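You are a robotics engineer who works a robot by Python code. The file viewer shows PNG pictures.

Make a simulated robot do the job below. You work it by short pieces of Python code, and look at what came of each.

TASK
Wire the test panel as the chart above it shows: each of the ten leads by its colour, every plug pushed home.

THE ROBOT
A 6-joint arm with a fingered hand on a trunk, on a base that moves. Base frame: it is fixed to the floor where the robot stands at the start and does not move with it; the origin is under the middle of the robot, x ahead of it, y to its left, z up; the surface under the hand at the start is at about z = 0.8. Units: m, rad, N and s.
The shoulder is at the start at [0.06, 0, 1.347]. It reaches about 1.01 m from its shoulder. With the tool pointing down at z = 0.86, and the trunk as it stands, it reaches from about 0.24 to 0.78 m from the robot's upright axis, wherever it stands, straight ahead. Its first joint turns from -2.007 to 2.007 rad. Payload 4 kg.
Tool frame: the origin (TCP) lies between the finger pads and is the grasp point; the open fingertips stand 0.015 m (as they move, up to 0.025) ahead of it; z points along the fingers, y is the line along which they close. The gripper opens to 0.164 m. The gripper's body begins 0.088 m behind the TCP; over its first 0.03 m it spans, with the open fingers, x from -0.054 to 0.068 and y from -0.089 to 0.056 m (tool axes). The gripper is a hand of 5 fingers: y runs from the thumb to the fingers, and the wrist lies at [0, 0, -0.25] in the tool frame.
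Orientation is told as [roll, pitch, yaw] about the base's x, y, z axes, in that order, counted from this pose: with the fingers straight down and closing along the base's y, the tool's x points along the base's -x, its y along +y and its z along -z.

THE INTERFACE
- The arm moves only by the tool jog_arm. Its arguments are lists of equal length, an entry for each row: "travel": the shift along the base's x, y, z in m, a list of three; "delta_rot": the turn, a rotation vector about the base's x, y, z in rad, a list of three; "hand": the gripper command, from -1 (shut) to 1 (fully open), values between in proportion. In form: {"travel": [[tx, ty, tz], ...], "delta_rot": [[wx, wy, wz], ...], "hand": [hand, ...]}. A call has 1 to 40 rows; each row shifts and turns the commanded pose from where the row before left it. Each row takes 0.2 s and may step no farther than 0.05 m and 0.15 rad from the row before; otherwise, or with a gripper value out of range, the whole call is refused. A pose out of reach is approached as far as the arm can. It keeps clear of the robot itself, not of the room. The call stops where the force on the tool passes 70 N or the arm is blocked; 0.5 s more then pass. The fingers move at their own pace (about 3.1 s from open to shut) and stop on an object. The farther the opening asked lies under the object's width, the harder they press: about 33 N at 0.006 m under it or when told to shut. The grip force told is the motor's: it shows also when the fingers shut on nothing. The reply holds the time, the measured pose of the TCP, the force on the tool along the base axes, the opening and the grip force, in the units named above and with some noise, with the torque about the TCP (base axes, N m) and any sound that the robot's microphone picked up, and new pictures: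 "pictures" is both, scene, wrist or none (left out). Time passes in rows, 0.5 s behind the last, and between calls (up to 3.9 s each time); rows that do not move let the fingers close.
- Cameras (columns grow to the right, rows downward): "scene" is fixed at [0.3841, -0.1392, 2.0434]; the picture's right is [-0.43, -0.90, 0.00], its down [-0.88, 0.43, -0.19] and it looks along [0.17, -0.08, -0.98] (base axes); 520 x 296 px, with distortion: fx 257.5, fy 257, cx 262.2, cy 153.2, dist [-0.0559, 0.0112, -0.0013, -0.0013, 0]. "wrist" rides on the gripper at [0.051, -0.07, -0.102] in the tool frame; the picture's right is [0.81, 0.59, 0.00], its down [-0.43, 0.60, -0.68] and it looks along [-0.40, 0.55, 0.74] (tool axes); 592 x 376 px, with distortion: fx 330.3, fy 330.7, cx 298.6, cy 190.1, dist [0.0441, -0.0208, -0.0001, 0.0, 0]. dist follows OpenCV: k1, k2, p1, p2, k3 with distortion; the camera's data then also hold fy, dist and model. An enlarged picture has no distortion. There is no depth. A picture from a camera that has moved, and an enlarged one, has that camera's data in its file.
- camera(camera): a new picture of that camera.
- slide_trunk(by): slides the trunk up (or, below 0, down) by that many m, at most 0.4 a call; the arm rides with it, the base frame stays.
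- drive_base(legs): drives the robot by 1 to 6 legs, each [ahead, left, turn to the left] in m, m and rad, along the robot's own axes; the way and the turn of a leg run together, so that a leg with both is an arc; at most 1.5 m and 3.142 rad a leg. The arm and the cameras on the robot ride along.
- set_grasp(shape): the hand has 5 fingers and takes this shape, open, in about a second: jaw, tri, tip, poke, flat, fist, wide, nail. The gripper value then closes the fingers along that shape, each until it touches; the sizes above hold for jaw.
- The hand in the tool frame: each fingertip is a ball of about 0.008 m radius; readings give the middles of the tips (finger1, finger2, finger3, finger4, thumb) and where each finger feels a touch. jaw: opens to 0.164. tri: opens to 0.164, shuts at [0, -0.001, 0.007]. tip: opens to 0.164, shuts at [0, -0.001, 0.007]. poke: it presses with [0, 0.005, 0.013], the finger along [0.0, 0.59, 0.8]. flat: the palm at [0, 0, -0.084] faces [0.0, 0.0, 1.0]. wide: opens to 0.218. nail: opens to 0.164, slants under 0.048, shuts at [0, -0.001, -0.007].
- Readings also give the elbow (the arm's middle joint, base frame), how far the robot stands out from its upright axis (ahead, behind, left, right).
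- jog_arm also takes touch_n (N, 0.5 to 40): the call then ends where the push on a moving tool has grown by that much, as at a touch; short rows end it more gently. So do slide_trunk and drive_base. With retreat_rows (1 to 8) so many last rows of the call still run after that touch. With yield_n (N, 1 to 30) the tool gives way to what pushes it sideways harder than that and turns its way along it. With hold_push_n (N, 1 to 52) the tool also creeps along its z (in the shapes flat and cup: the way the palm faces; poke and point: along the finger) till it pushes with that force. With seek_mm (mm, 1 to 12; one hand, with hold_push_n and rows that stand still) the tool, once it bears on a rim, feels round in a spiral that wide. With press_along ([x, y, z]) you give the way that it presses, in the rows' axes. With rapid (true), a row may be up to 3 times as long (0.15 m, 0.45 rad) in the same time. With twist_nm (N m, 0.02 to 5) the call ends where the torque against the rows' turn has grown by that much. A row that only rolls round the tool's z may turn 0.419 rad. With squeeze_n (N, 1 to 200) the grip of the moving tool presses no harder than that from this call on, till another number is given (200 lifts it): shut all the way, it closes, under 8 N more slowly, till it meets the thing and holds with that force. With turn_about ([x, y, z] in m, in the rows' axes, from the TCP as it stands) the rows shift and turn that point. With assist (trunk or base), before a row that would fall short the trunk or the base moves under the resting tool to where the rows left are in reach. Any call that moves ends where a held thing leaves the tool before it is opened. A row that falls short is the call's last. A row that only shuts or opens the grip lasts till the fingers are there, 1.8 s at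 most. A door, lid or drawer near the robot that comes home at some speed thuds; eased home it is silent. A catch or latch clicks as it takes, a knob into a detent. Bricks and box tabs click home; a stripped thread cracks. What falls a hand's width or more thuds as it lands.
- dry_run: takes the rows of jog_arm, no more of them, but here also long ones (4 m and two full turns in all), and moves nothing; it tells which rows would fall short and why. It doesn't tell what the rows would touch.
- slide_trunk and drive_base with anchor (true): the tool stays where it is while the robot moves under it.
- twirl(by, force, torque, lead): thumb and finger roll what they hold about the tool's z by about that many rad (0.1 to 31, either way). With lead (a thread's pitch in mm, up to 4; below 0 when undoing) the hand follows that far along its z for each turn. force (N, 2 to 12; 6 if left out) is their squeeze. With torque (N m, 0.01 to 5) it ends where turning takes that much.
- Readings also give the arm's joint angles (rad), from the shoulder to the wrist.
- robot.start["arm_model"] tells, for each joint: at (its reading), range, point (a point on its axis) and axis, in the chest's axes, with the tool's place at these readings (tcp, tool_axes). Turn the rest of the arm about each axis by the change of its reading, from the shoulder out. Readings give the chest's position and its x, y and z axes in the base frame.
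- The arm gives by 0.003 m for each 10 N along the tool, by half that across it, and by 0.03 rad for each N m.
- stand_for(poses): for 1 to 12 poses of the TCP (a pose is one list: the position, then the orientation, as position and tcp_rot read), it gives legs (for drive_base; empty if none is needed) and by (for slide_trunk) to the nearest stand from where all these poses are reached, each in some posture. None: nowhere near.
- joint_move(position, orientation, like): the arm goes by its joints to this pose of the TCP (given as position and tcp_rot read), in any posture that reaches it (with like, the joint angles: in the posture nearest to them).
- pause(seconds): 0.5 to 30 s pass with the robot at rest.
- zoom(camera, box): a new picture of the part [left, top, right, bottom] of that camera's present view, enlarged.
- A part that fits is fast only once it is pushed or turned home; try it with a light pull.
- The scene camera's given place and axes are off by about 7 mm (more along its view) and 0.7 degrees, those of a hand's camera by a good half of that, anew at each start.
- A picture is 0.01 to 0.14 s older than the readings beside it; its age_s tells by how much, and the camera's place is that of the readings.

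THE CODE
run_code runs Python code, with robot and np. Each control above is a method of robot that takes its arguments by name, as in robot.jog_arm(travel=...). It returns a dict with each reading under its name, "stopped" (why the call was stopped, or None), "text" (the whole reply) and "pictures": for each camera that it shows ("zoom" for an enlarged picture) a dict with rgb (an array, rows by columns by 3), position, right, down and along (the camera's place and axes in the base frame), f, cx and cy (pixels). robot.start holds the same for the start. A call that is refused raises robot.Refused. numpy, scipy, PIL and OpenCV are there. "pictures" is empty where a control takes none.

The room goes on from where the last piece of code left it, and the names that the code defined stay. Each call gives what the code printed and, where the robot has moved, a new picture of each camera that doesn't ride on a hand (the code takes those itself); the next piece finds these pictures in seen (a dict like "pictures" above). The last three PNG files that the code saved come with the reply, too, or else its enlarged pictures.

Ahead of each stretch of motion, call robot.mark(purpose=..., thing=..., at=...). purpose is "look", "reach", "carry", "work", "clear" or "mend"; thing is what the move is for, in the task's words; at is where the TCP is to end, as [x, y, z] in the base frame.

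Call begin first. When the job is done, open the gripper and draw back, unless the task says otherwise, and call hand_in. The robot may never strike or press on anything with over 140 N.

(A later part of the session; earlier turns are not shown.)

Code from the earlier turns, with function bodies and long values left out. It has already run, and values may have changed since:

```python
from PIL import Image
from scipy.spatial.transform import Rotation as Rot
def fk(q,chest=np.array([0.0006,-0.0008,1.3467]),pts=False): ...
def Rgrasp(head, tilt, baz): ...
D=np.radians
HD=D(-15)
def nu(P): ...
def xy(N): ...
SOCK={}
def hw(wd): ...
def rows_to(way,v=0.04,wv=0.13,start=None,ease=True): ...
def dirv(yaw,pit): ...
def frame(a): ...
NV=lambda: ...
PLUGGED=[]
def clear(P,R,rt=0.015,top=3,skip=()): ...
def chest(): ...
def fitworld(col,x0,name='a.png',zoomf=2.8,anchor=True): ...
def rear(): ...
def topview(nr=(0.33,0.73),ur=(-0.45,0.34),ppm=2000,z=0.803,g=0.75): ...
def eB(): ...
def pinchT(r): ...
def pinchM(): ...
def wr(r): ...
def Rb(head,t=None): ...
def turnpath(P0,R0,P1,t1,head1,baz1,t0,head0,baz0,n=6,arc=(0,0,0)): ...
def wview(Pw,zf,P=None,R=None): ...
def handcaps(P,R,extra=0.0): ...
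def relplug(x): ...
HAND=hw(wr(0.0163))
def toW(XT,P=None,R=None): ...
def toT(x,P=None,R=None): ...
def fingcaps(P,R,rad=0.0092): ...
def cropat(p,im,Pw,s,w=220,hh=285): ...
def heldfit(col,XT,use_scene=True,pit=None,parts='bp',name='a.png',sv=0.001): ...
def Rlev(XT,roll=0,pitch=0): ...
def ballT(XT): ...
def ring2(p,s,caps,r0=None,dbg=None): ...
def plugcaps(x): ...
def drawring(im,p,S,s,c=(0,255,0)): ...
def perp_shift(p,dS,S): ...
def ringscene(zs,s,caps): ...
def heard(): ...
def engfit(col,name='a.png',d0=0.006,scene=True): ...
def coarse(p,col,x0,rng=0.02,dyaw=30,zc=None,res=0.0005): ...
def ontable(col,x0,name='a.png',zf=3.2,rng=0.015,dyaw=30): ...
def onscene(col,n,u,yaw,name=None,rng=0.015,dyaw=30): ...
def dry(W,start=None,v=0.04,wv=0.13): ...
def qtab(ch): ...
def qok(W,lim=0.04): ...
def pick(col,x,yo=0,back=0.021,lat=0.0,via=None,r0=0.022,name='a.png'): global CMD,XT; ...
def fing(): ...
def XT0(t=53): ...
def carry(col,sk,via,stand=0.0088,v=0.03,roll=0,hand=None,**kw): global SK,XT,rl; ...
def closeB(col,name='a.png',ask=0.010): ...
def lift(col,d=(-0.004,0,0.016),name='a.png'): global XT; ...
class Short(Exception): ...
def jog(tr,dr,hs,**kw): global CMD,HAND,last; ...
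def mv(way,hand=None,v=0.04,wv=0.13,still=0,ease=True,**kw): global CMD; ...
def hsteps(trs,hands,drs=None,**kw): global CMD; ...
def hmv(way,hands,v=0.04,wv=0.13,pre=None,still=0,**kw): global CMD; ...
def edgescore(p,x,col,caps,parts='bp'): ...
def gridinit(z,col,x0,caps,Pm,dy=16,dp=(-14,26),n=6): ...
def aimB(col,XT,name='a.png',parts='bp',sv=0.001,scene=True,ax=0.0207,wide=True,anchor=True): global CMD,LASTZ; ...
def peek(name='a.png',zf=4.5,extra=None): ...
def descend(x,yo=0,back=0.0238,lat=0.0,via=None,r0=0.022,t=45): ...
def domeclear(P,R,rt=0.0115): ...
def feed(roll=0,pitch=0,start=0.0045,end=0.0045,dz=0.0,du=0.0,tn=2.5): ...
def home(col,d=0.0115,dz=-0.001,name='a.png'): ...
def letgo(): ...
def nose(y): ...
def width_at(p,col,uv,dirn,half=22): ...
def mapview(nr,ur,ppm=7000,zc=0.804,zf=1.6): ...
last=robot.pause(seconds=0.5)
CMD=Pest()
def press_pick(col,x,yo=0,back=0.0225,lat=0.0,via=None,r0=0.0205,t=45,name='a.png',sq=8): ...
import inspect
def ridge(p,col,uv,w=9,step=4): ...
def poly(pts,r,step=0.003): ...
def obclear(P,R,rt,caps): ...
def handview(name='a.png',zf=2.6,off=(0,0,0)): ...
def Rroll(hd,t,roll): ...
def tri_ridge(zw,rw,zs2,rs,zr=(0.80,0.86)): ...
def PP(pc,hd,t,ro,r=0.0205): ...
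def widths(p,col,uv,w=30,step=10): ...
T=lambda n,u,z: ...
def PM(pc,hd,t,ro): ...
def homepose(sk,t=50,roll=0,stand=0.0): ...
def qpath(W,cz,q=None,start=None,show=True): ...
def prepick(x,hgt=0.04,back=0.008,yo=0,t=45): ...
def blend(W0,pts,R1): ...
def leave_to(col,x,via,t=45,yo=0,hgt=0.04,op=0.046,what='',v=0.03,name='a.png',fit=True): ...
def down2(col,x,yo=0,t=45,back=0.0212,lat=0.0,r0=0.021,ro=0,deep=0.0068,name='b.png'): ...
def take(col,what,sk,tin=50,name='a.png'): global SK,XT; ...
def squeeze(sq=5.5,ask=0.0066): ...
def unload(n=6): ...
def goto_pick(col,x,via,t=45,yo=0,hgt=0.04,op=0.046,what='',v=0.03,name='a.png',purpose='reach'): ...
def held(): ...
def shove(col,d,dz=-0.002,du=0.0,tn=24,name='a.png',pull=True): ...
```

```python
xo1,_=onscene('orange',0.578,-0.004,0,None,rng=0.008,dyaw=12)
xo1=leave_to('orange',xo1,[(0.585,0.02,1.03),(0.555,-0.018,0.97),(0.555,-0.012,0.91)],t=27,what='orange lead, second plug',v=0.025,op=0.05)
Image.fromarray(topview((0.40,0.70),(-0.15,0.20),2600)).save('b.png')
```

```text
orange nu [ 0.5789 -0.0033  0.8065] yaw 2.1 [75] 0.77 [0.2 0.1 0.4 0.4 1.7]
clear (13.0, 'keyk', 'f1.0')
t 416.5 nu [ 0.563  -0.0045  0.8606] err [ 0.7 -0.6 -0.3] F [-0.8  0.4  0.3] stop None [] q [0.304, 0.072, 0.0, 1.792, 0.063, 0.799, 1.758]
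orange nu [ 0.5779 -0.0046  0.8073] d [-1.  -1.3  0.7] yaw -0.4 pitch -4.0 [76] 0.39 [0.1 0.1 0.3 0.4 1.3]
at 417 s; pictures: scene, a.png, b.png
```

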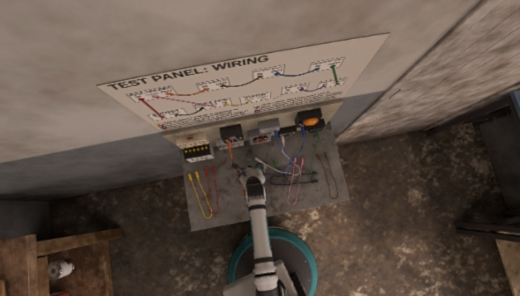

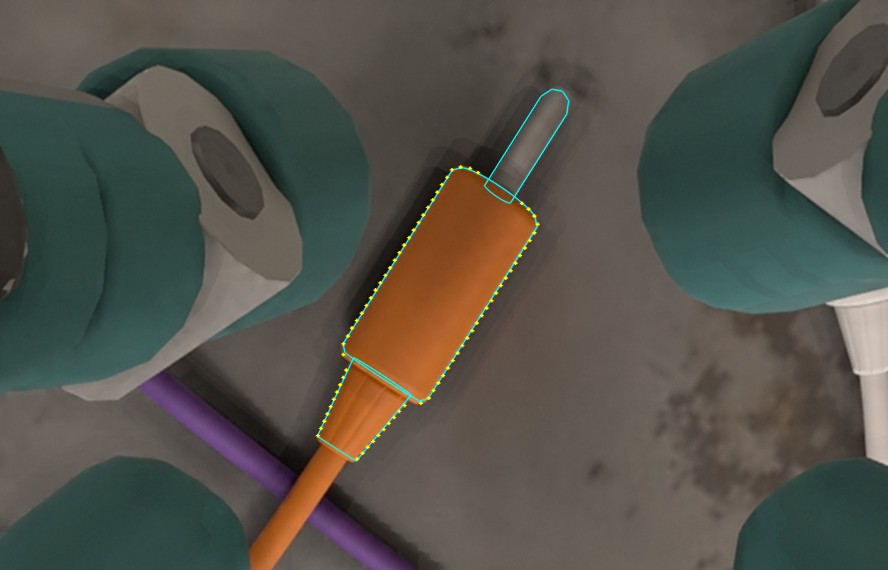

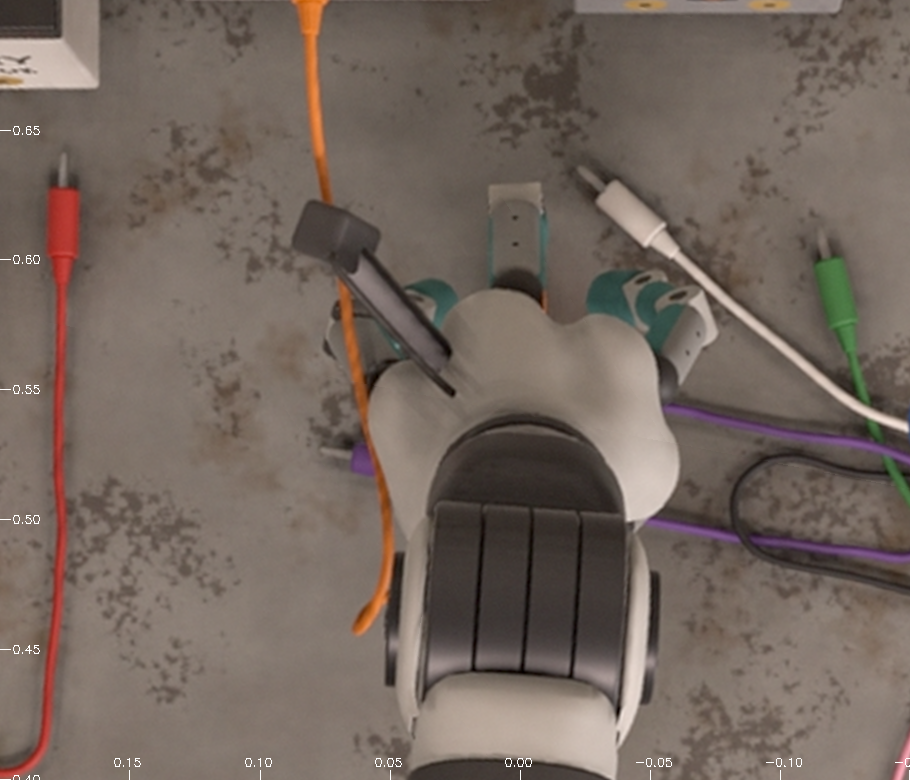

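```python
def forkpush(col,x,dist,t0=26,t1=44,side=0.0,dyaw=0.0,name='b.png',zt=0.8098):
    hd=np.degrees(x[3]-HD); a=dirv(x[3],0); l=frame(a)[0]; p0=nu(x[:3]-a*0.0222); p0[2]=zt; an,ln=nu(a),nu(l)
    W=[PP(p0+[0,0,0.014]-an*0.001,hd,t0,0,0.0195),PP(p0+[0,0,0.003],hd,t0,0,0.0195),PP(p0,hd,t0,0,0.0195)]
    tr,dr,ps=rows_to(W,0.006,0.07,start=CMD,ease=False); hs=[hw(wr(0.0195))]*len(tr)
    p1=p0+an*(dist+0.0026)+ln*side
    W2=[PP(p0+an*0.004,hd,t0,0,0.0165),PP(p0+(p1-p0)*0.7,hd+dyaw*0.7,t0+4,0,0.0165),PP(p1,hd+dyaw,t1-4,0,0.0165)]
    t2,d2,p2=rows_to(W2,0.005,0.06,start=ps[-1],ease=False); tr+=t2; dr+=d2; hs+=[hw(wr(0.0165))]*len(t2)
    p2_=p1-an*0.0012; W3=[PP(p2_+[0,0,-0.004],hd+dyaw,t1,0,0.021),PP(p2_+[0,0,-0.0075],hd+dyaw,t1,0,0.021)]
    t3,d3,p3=rows_to(W3,0.002,0.06,start=p2[-1],ease=False); tr+=t3; dr+=d3; hs+=[hw(wr(0.021))]*len(t3)
    hsteps(tr,hs,dr,touch_n=16); fing()
    x0=np.r_[x[:3]+a*dist+l*side,x[3]+D(dyaw),0]; x1,i1=ontable(col,x0,name,zf=2.4,rng=0.008,dyaw=12); rp=relplug(x1); print('rel',rp,'Fz',last['contact_force'][2])
    ok=last['contact_force'][2]>4.5 and abs(rp[1])<2.2 and -22.3<rp[0]<-17.8 and rp[2]<6 and abs(x1[3]-x0[3])<D(8)
    if not ok: print('NOT AS PLANNED')
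    return ok,x1
def squeeze(sq=8,ask=0.0066):
    hsteps([[0,0,-0.002],[0,0,0],[0,0,0]],[hw(ask)]*3,squeeze_n=sq); fing(); return held()
ok,xo1=forkpush('orange',xo1,0.030)
if ok: ok=squeeze()
```

```text
t 420.6 nu [ 0.595  -0.005   0.8225] F [ 0.3 -0.2  5.3] stop None []
r [21.1 20.4 19.7 19.5 21.4] z [7.  7.1 6.1 5.9 7.4] pair gap 24.0 w 0.0255 g 0.0 touch(fwd,left,up) 3:[ -2.  -11.2  -9.2] 4:[-0.7 11.  -8.5]
orange nu [ 0.6093 -0.0051  0.8068] d [ 1.4 -0.4 -0.5] yaw -4.8 pitch -2.1 [42] 0.5 [0.1 0.2 0.4 0.6 1.5]
rel [-21.2  -1.3   0.6] Fz 5.3
t 421.6 nu [ 0.5952 -0.0047  0.8191] F [-0.7  0.1  2.9] stop None []
r [ 9.7 11.3 11.3 11.2 10.9] z [5.2 5.1 6.3 6.  5.9] pair gap 16.4 w 0.0101 g 7.8 touch(fwd,left,up) 3:[ 2.  -5.8  0.2] 4:[1.5 5.8 0.3]
at 422 s; pictures: scene, b.png
```

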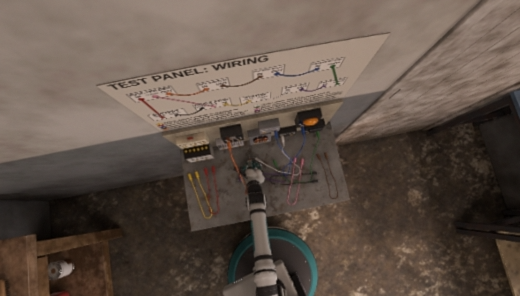

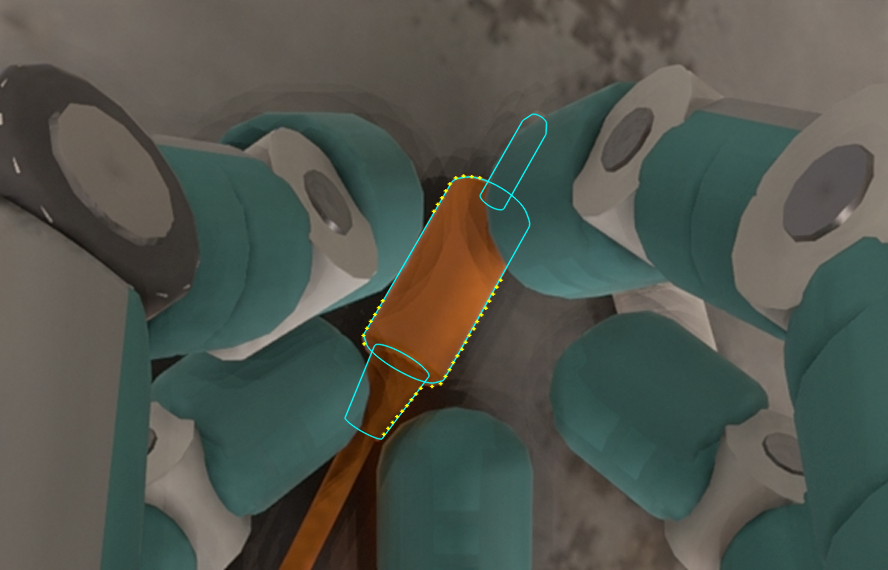

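```python
def unload(n=4):
    hsteps([[0,0,0.0013]]*n+[[0,0,0.0025],[0,0,0.004],[0,0,0.004]],[HAND]*(n+3),squeeze_n=8); fing(); return held()
SK='fusO'; robot.mark(purpose='carry',thing='orange lead, second plug, to FUSE OUT',at=(SOCK[SK]-NV()*0.05).tolist())
unload(); XT=heldfit('orange',XT0(48),True,name='a.png'); print('in-hand pitch',round(np.degrees(np.arcsin(XT[5])),1))
Image.fromarray(topview((0.40,0.70),(-0.15,0.20),2600)).save('b.png')
```

```text
t 423.5 nu [ 0.5965 -0.0048  0.8343] F [ 0.1  0.5 -0.3] stop None []
r [ 8.9 11.3 11.3 11.2 10.9] z [5.3 5.1 6.3 6.  5.9] pair gap 16.4 w 0.0093 g 8.2 touch(fwd,left,up) 4:[2.5 5.4 1.1]
NO HOLD
held: yaw -1.2 pitch -1.2 pinch [-18.9  -0.5   1. ] [38, 39] 0.22 [0.2 0.3 0.7 0.4 0.8] [ 0.3 -0.3  0. ]
in-hand pitch 45.1
at 424 s; pictures: scene, a.png, b.png
```

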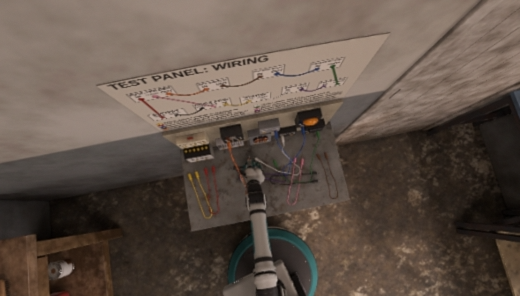

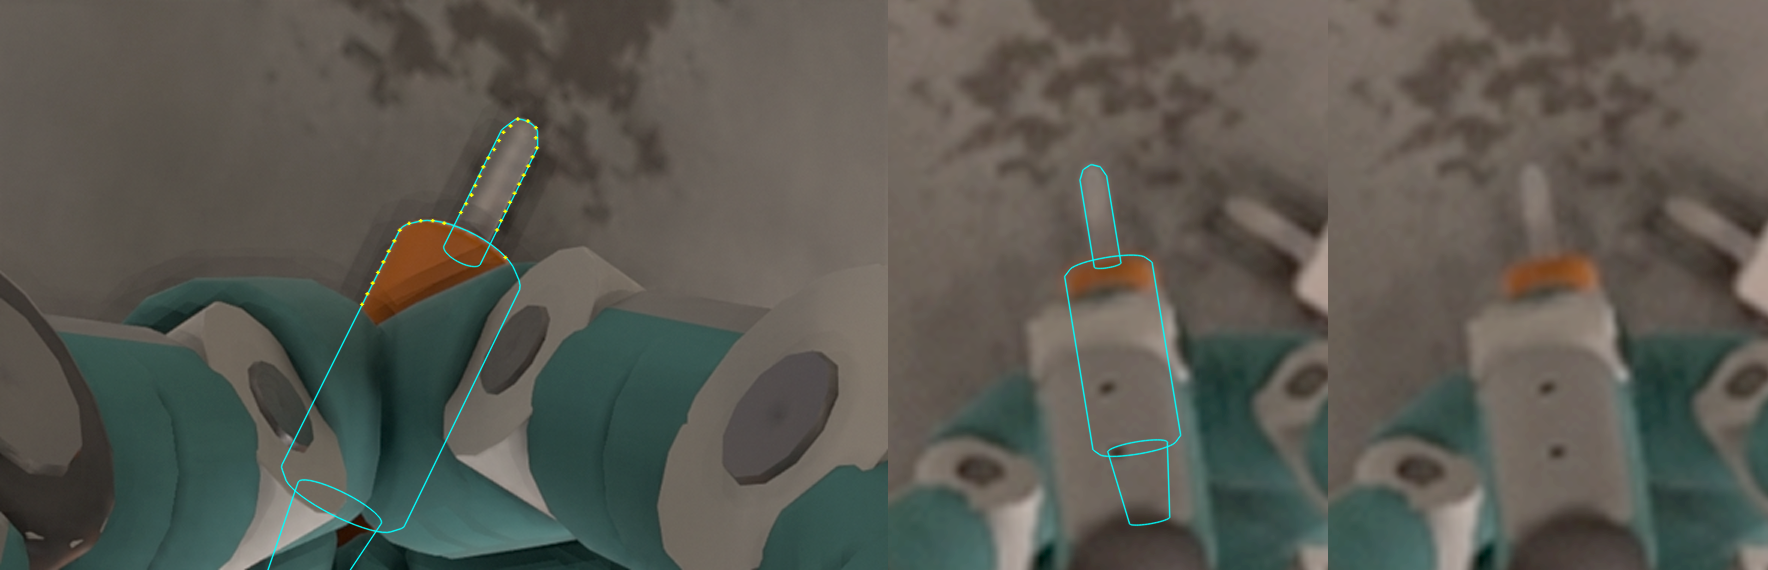

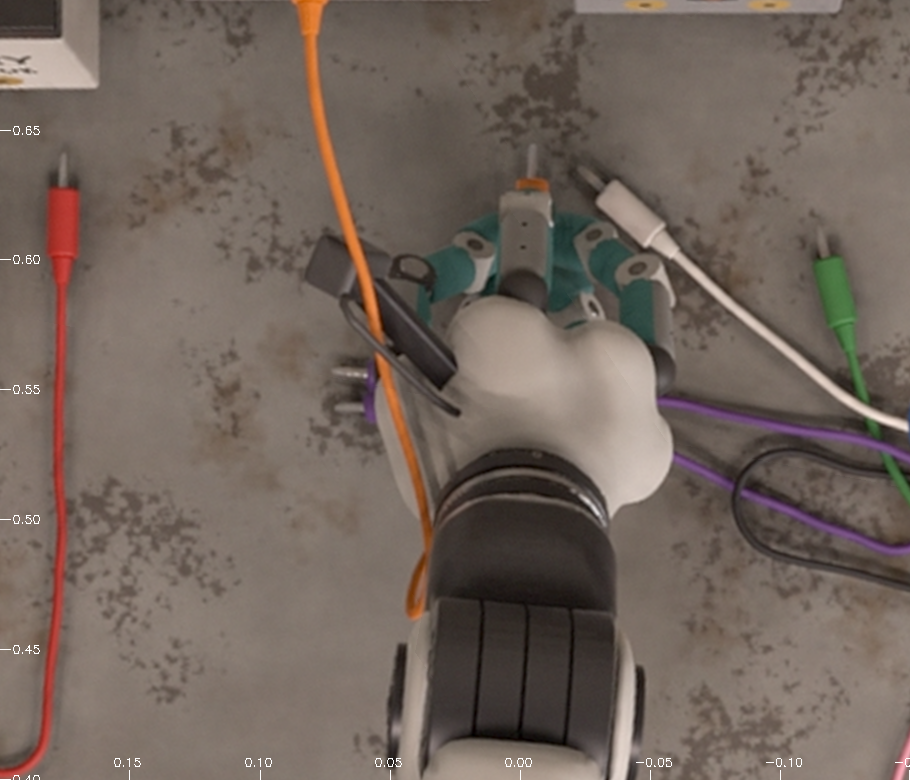

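```python
R=CMD[1]; mv([(xy([0.575,-0.008,0.865]),R),(xy([0.545,-0.012,0.925]),R),(xy([0.537,-0.005,0.985]),R)],v=0.02); fing()
Image.fromarray(topview((0.40,0.70),(-0.15,0.20),2600)).save('b.png'); handview('a.png',zf=1.0);
```

```text
t 426.0 nu [ 0.538  -0.0037  0.9801] err [ 1.   1.3 -4.9] F [11.6  3.  -7.4] stop None []
r [ 8.9 11.3 10.  11.2 10.9] z [5.3 5.1 6.5 6.  5.9] pair gap 15.0 w 0.0093 g 7.7 touch(fwd,left,up) 4:[1.6 4.6 0.2]
at 428 s; pictures: scene, b.png, a.png
```

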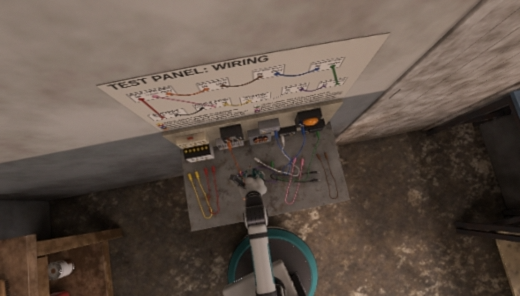

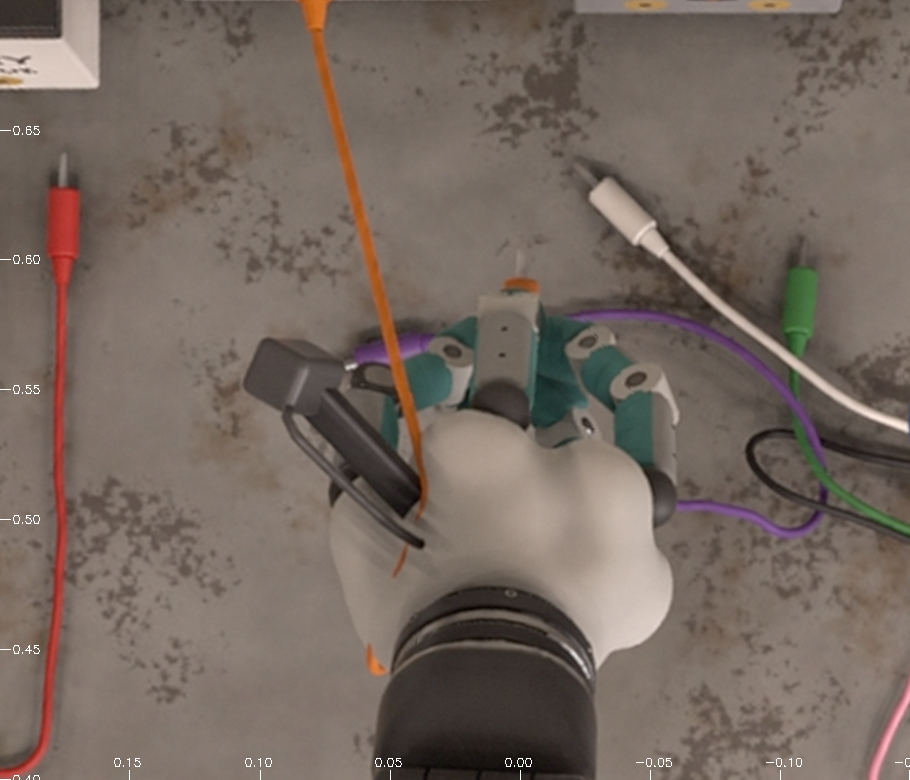

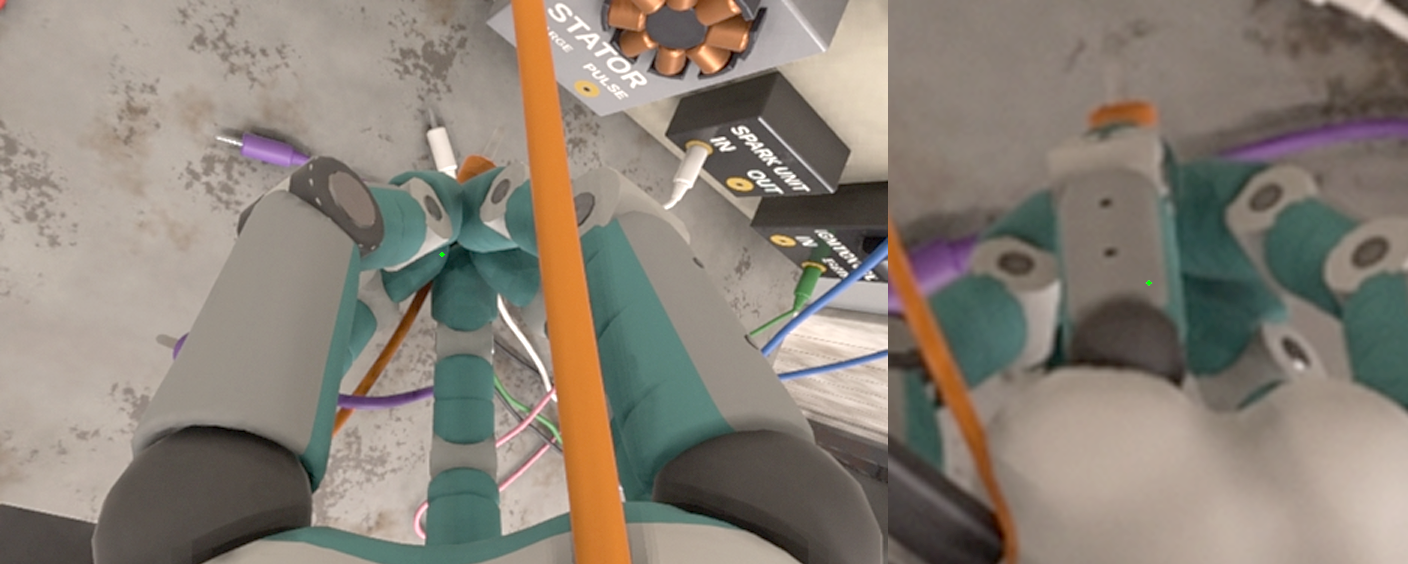

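```python
R0=CMD[1]; pm=pinchM()
def RO(R,deg): return Rot.from_rotvec(NV()*D(deg)).as_matrix()@R
def AT(pc,R): return xy(pc)-R@pm,R
print(nu(CMD[0]+R0@pm))
W=[AT((0.548,-0.004,0.962),R0),AT((0.565,-0.010,0.915),RO(R0,-12)),AT((0.575,-0.025,0.865),RO(R0,-32))]
robot.mark(purpose='mend',thing='orange lead: free its strand from the camera stalk',at=W[-1][0].tolist())
if qok(W):
    mv(W,v=0.016,wv=0.09); fing()
    Image.fromarray(topview((0.40,0.70),(-0.15,0.20),2600)).save('b.png'); handview('a.png',zf=1.0);
```

```text
[ 0.5359 -0.0041  0.9753]
Traceback (most recent call last):
  File "code106", line 7, in qok
    for P,R in rows_to(W,0.03,0.1,start=CMD)[2]: q,e=ik(P,R,q,chest()); Q.append(q)
                                                     ~~^^^^^^^^^^^^^^^
  File "code7", line 23, in ik
    r=least_squares(f,np.array(q0)[J],method='lm'); q=np.zeros(7);q[J]=r.x
  File "code7", line 21, in f
    q=np.zeros(7);q[J]=x;pp,RR=fk(q,chest)
                               ~~^^^^^^^^^
  File "code7", line 15, in fk
    Rj=Rot.from_rotvec(AX[j]/np.linalg.norm(AX[j])*(q[j]-AT[j])).as_matrix()
                                                         ~~^^^
TypeError: 'function' object is not subscriptable
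at 428 s; pictures: none, as the robot has not moved
```

```python
atp=AT; am=robot.start['arm_model']; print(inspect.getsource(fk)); print(type(am), am.keys() if hasattr(am,'keys') else len(am))
js=am['joints'] if isinstance(am,dict) and 'joints' in am else am
AT=np.array([j['at'] for j in js]) if isinstance(js,list) else np.array(am['at'])
print(AT, nu(fk(np.array(last['joint angles']),chest())[0]), nu(CMD[0]))
```

```text
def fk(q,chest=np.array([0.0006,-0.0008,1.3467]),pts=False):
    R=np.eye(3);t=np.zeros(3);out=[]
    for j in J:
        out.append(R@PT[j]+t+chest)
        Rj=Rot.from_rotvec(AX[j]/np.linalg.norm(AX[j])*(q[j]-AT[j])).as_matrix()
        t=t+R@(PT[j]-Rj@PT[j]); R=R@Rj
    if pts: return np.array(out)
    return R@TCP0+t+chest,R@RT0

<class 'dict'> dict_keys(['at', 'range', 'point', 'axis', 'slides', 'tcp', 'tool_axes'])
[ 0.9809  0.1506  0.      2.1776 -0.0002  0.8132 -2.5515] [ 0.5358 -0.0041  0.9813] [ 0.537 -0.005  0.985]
at 428 s; pictures: none, as the robot has not moved
```

```python
if qok(W):
    mv(W,v=0.016,wv=0.09); fing()
    Image.fromarray(topview((0.40,0.70),(-0.15,0.20),2600)).save('b.png'); handview('a.png',zf=1.0);
```

```text
t 430.3 nu [ 0.5732 -0.0193  0.8714] err [-2.9  1.3 -2.3] F [-0.4 -0.1  0.3] stop None []
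r [ 8.9 11.3 10.  11.2 10.9] z [5.3 5.1 6.5 6.  5.9] pair gap 15.0 w 0.0093 g 8.0 touch(fwd,left,up) 4:[1.3 5.1 0.5]
at 430 s; pictures: scene, b.png, a.png
```

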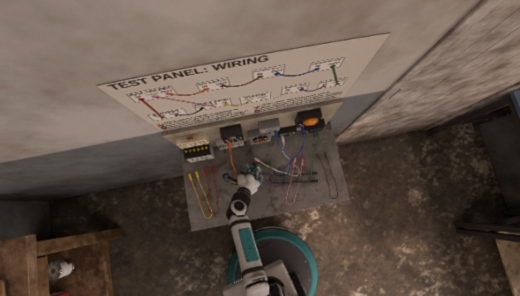

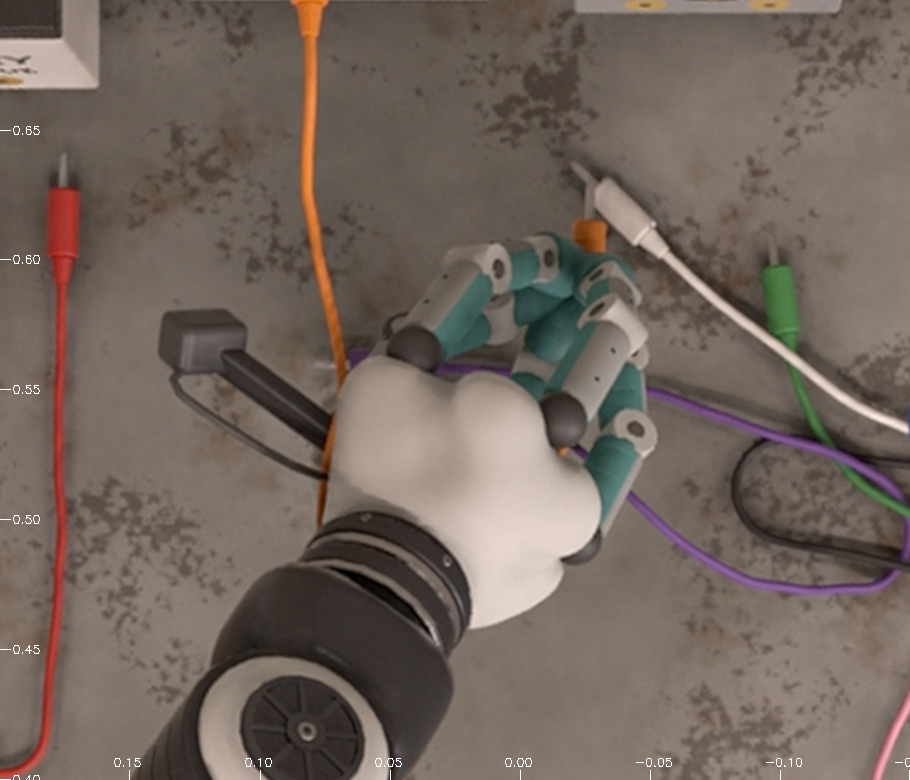

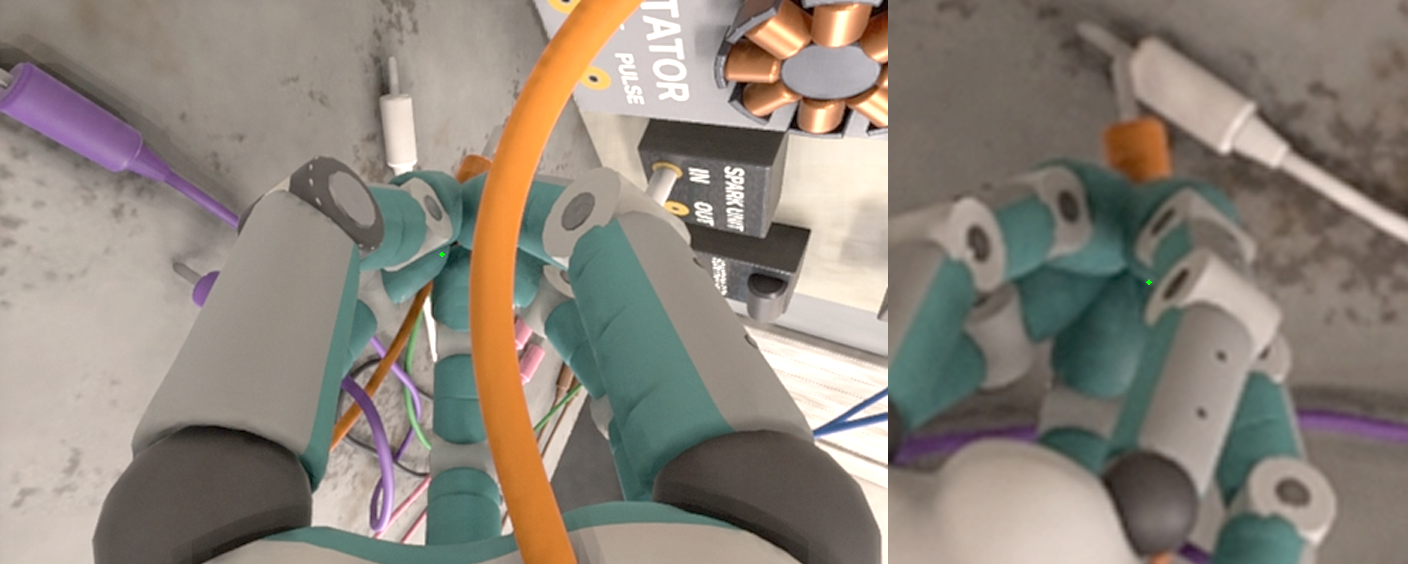

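```python
W=[atp((0.60,-0.035,0.849),RO(R0,-40)),atp((0.618,-0.056,0.843),RO(R0,-34)),atp((0.620,-0.062,0.838),RO(R0,-18))]
print([clear(P,R,0.011,2) for P,R in W])
if qok(W):
    mv(W,v=0.012,wv=0.07,touch_n=5); fing()
    Image.fromarray(topview((0.40,0.70),(-0.15,0.20),2600)).save('b.png'); handview('a.png',zf=1.0);
```

```text
[[(29.4, 'table', 'f4.1'), (61.5, 'fins', 'f1.2')], [(24.8, 'table', 'f4.1'), (43.0, 'coils', 'f1.1')], [(23.8, 'table', 'f4.1'), (38.4, 'coils', 'f1.1')]]
t 434.4 nu [ 0.622  -0.0606  0.8476] err [ 1.  -0.7  0.1] F [ 0.2 -0.6 -0.3] stop None []
r [10.7 12.5 12.2 12.3 11.5] z [6.6 7.3 7.2 7.4 6.4] pair gap 14.3 w 0.0065 g 0.0 touch(fwd,left,up)
at 434 s; pictures: scene, b.png, a.png
```

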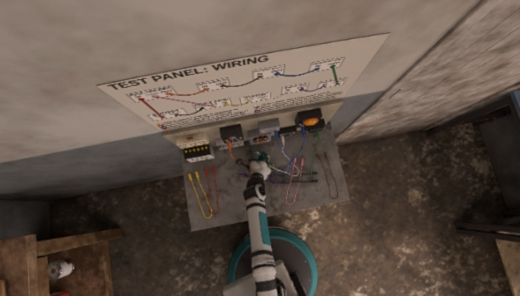

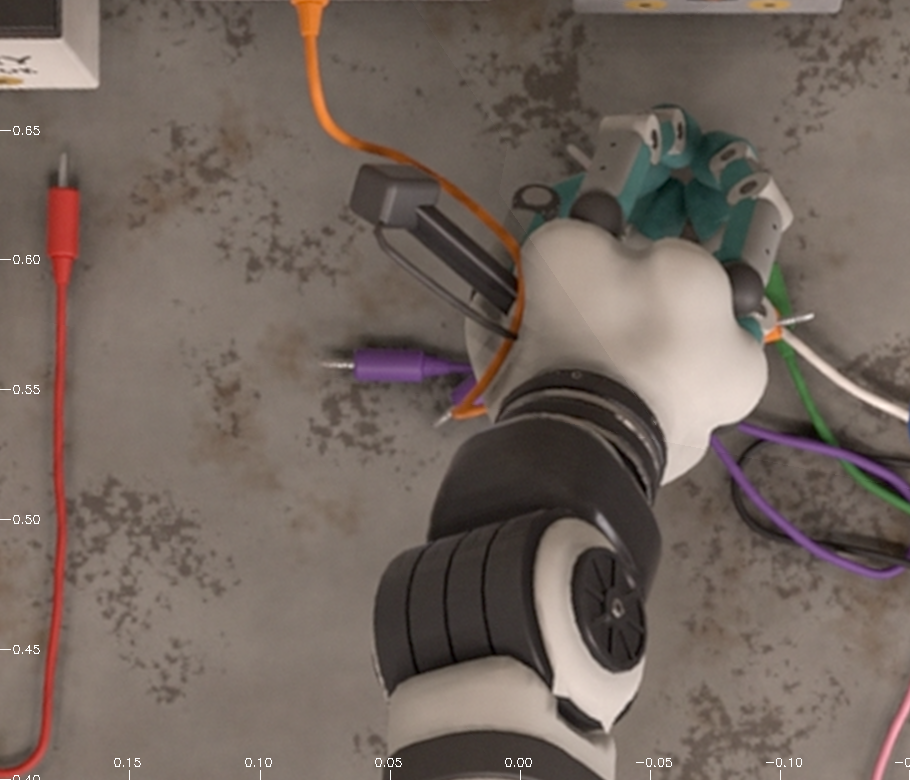

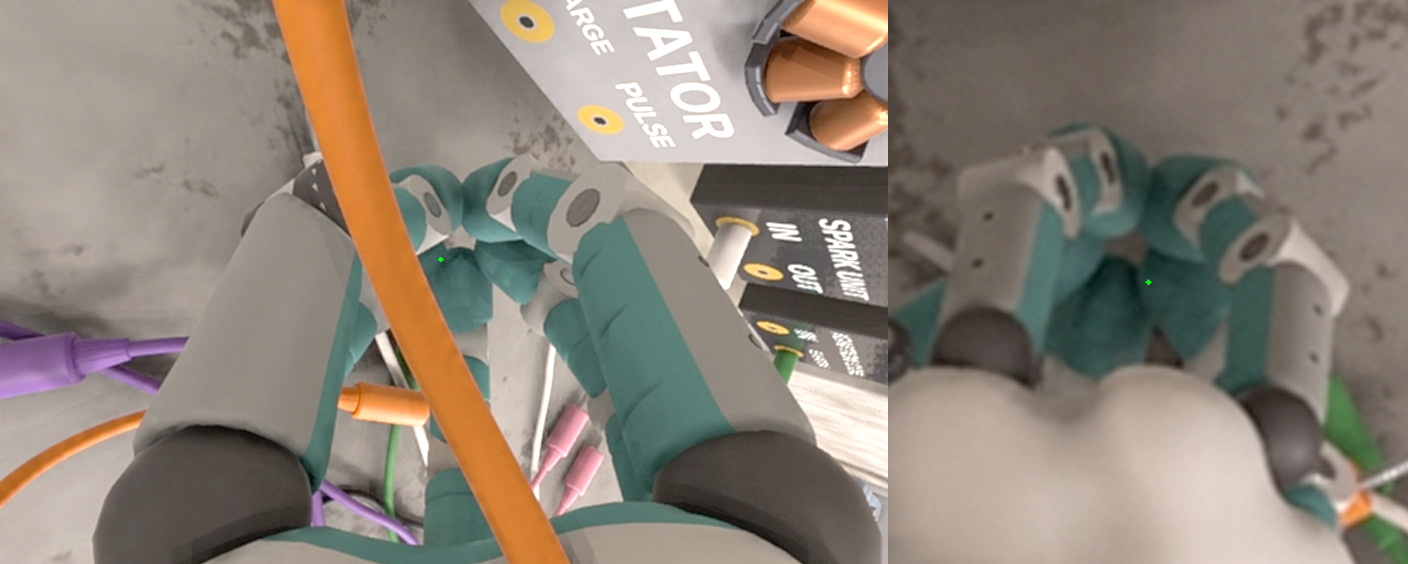

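```python
def Rz_(hd,t,baz,ro=0): return Rot.from_rotvec(dirv(HD+D(hd),0)*D(ro)).as_matrix()@Rgrasp(HD+D(hd),D(t),baz)
W=[(xy([0.615,-0.060,0.855]),Rz_(0,45,200,-12)),(xy([0.605,-0.062,0.872]),Rz_(0,45,245,-4)),(xy([0.600,-0.070,0.885]),Rz_(0,47,285,0))]
print([clear(P,R,0.011,2) for P,R in W])
robot.mark(purpose='mend',thing='orange lead: shed its strand from the camera stalk',at=W[-1][0].tolist())
if qok(W):
    mv(W,v=0.012,wv=0.13); 
    Image.fromarray(topview((0.40,0.70),(-0.2,0.15),2600)).save('b.png'); handview('a.png',zf=1.0);
```

```text
[[(32.3, 'table', 'f4.1'), (46.8, 'coils', 'f2.1')], [(49.5, 'coils', 'f2.1'), (49.8, 'table', 'f5.1')], [(55.9, 'coils', 'f3.1'), (61.5, 'table', 'f5.1')]]
t 438.1 nu [ 0.5989 -0.0697  0.8862] err [-1.1  0.3  1.2] F [-0.6 -0.1  1.4] stop None []
at 438 s; pictures: scene, b.png, a.png
```

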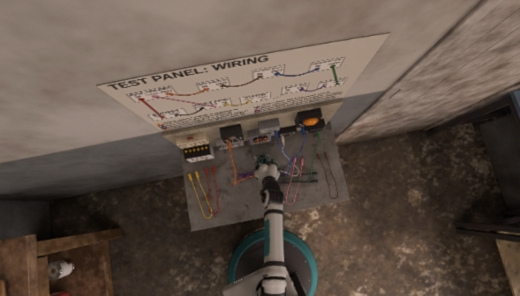

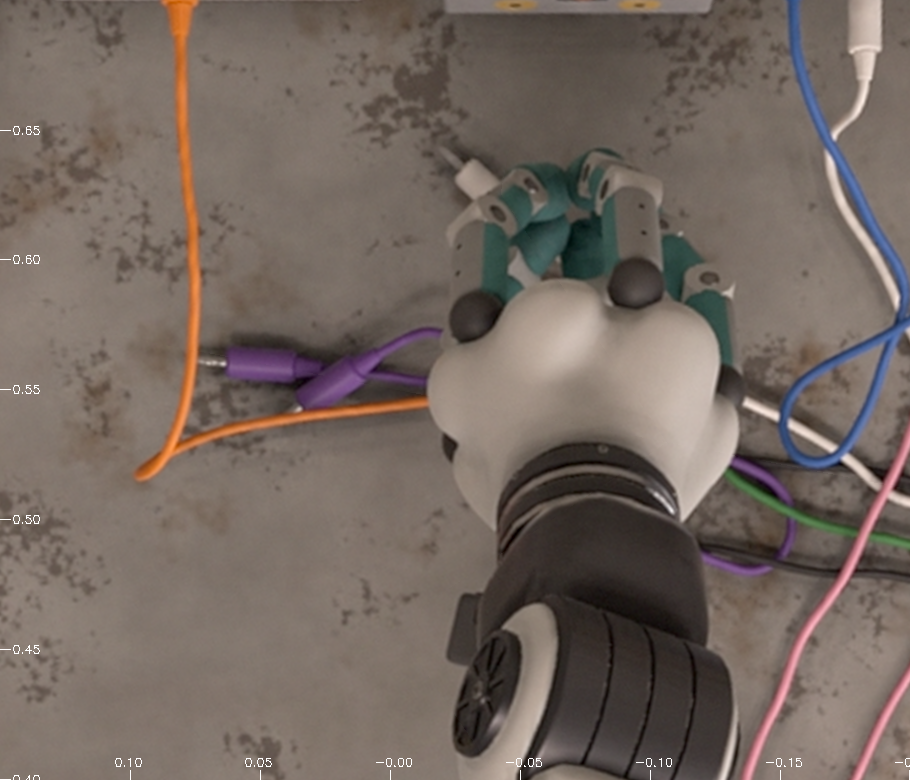

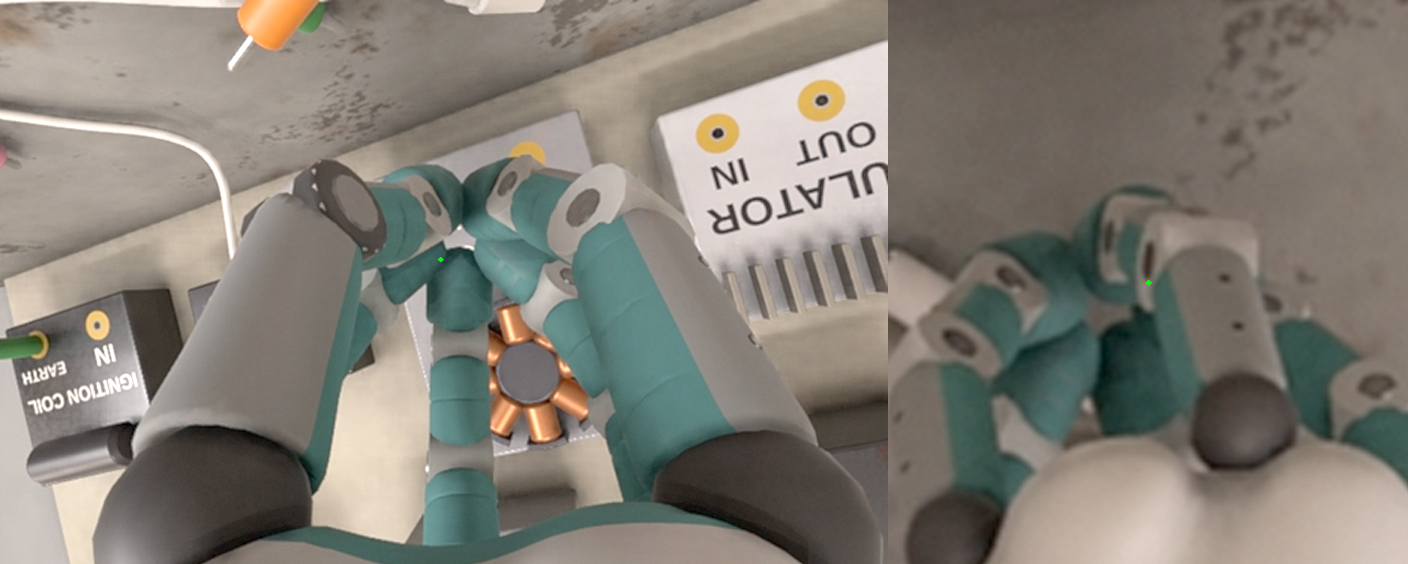

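```python
Image.fromarray(topview((0.37,0.52),(0.15,0.29),6000)).save('a.png'); Image.fromarray(topview((0.42,0.66),(-0.40,-0.12),4000)).save('b.png')
```

```text
at 438 s; pictures: a.png, b.png
```

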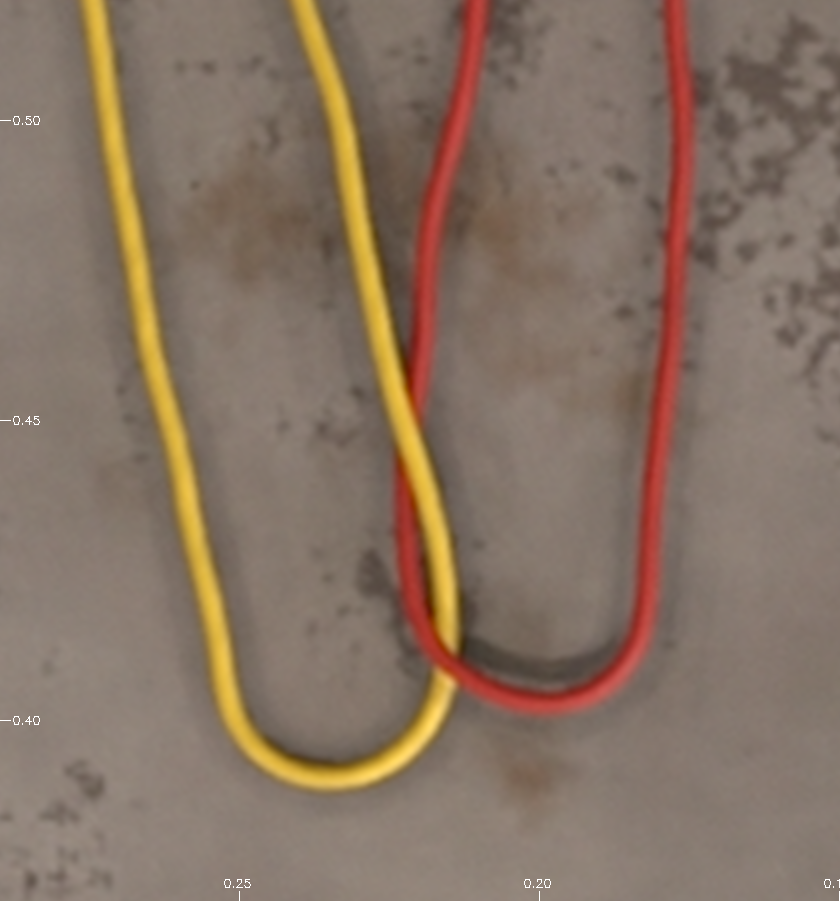

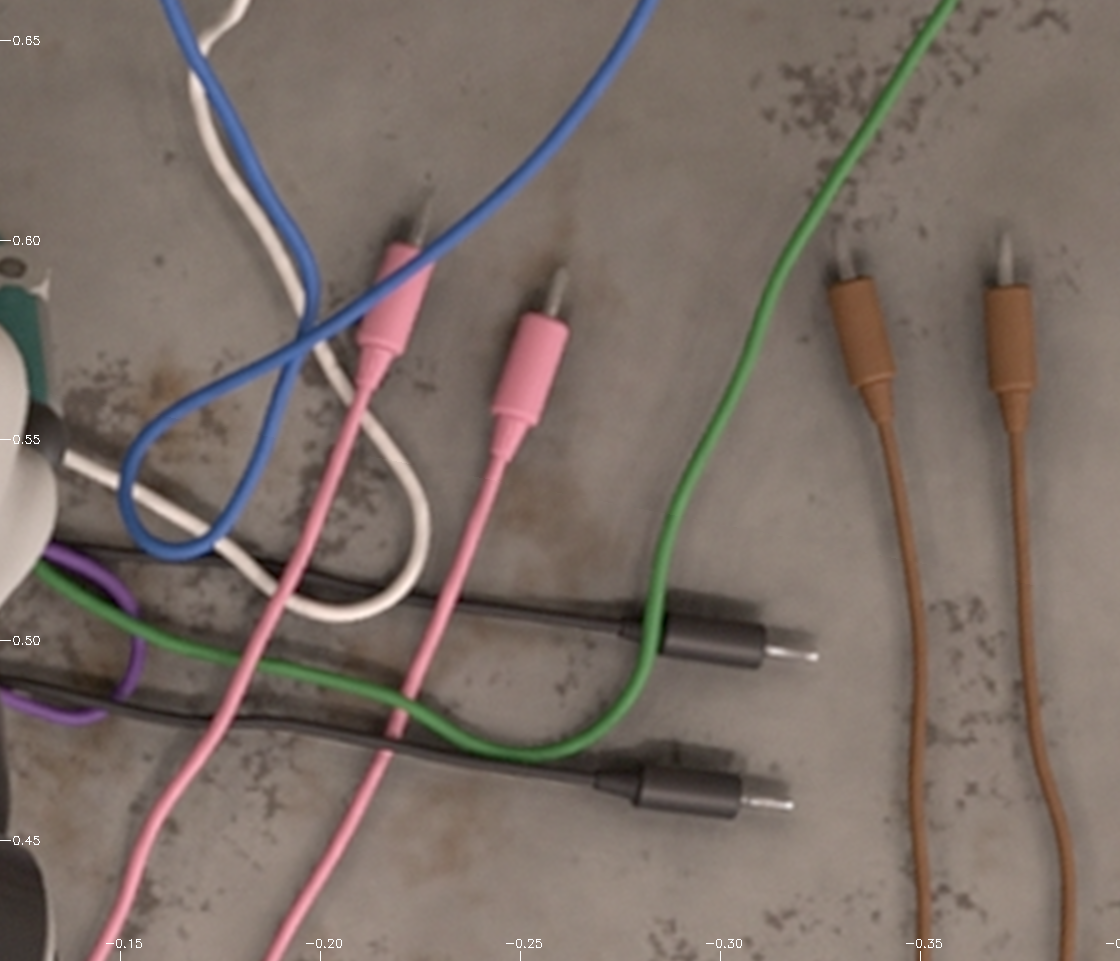

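```python
W=[(xy([0.595,-0.062,0.915]),Rz_(0,42,235)),(xy([0.590,-0.052,0.945]),Rz_(0,32,185)),(xy([0.588,-0.048,0.955]),Rz_(0,24,162))]
print([clear(P,R,0.06,2) for P,R in W])
robot.mark(purpose='look',thing='the shifted orange, purple, white and green plugs',at=W[-1][0].tolist())
if qok(W):
    hmv(W,[hw(min(0.12,0.0066+0.009*i)) for i in range(20)],v=0.02,wv=0.14,still=1)
    Image.fromarray(mapview((0.44,0.68),(-0.20,0.10),4000,0.805,1.0)).save('a.png'); Image.fromarray(topview((0.40,0.70),(-0.25,0.15),2600)).save('b.png')
```

```text
[[(22.7, 'coils', 'f2.0'), (32.9, 'sta', 'f2.1')], [(25.9, 'plug_flaO', 'f2.1'), (28.7, 'key', 'f1.1')], [(23.7, 'coils', 'f1.0'), (28.6, 'fla', 'f1.1')]]
t 442.3 nu [ 0.5886 -0.0479  0.9525] err [ 0.6  0.1 -2.5] F [-0.1 -0.8  0.8] stop None [] q [0.374, 0.176, 0.0, 1.422, 0.051, 1.129, 1.754]
at 442 s; pictures: scene, a.png, b.png
```

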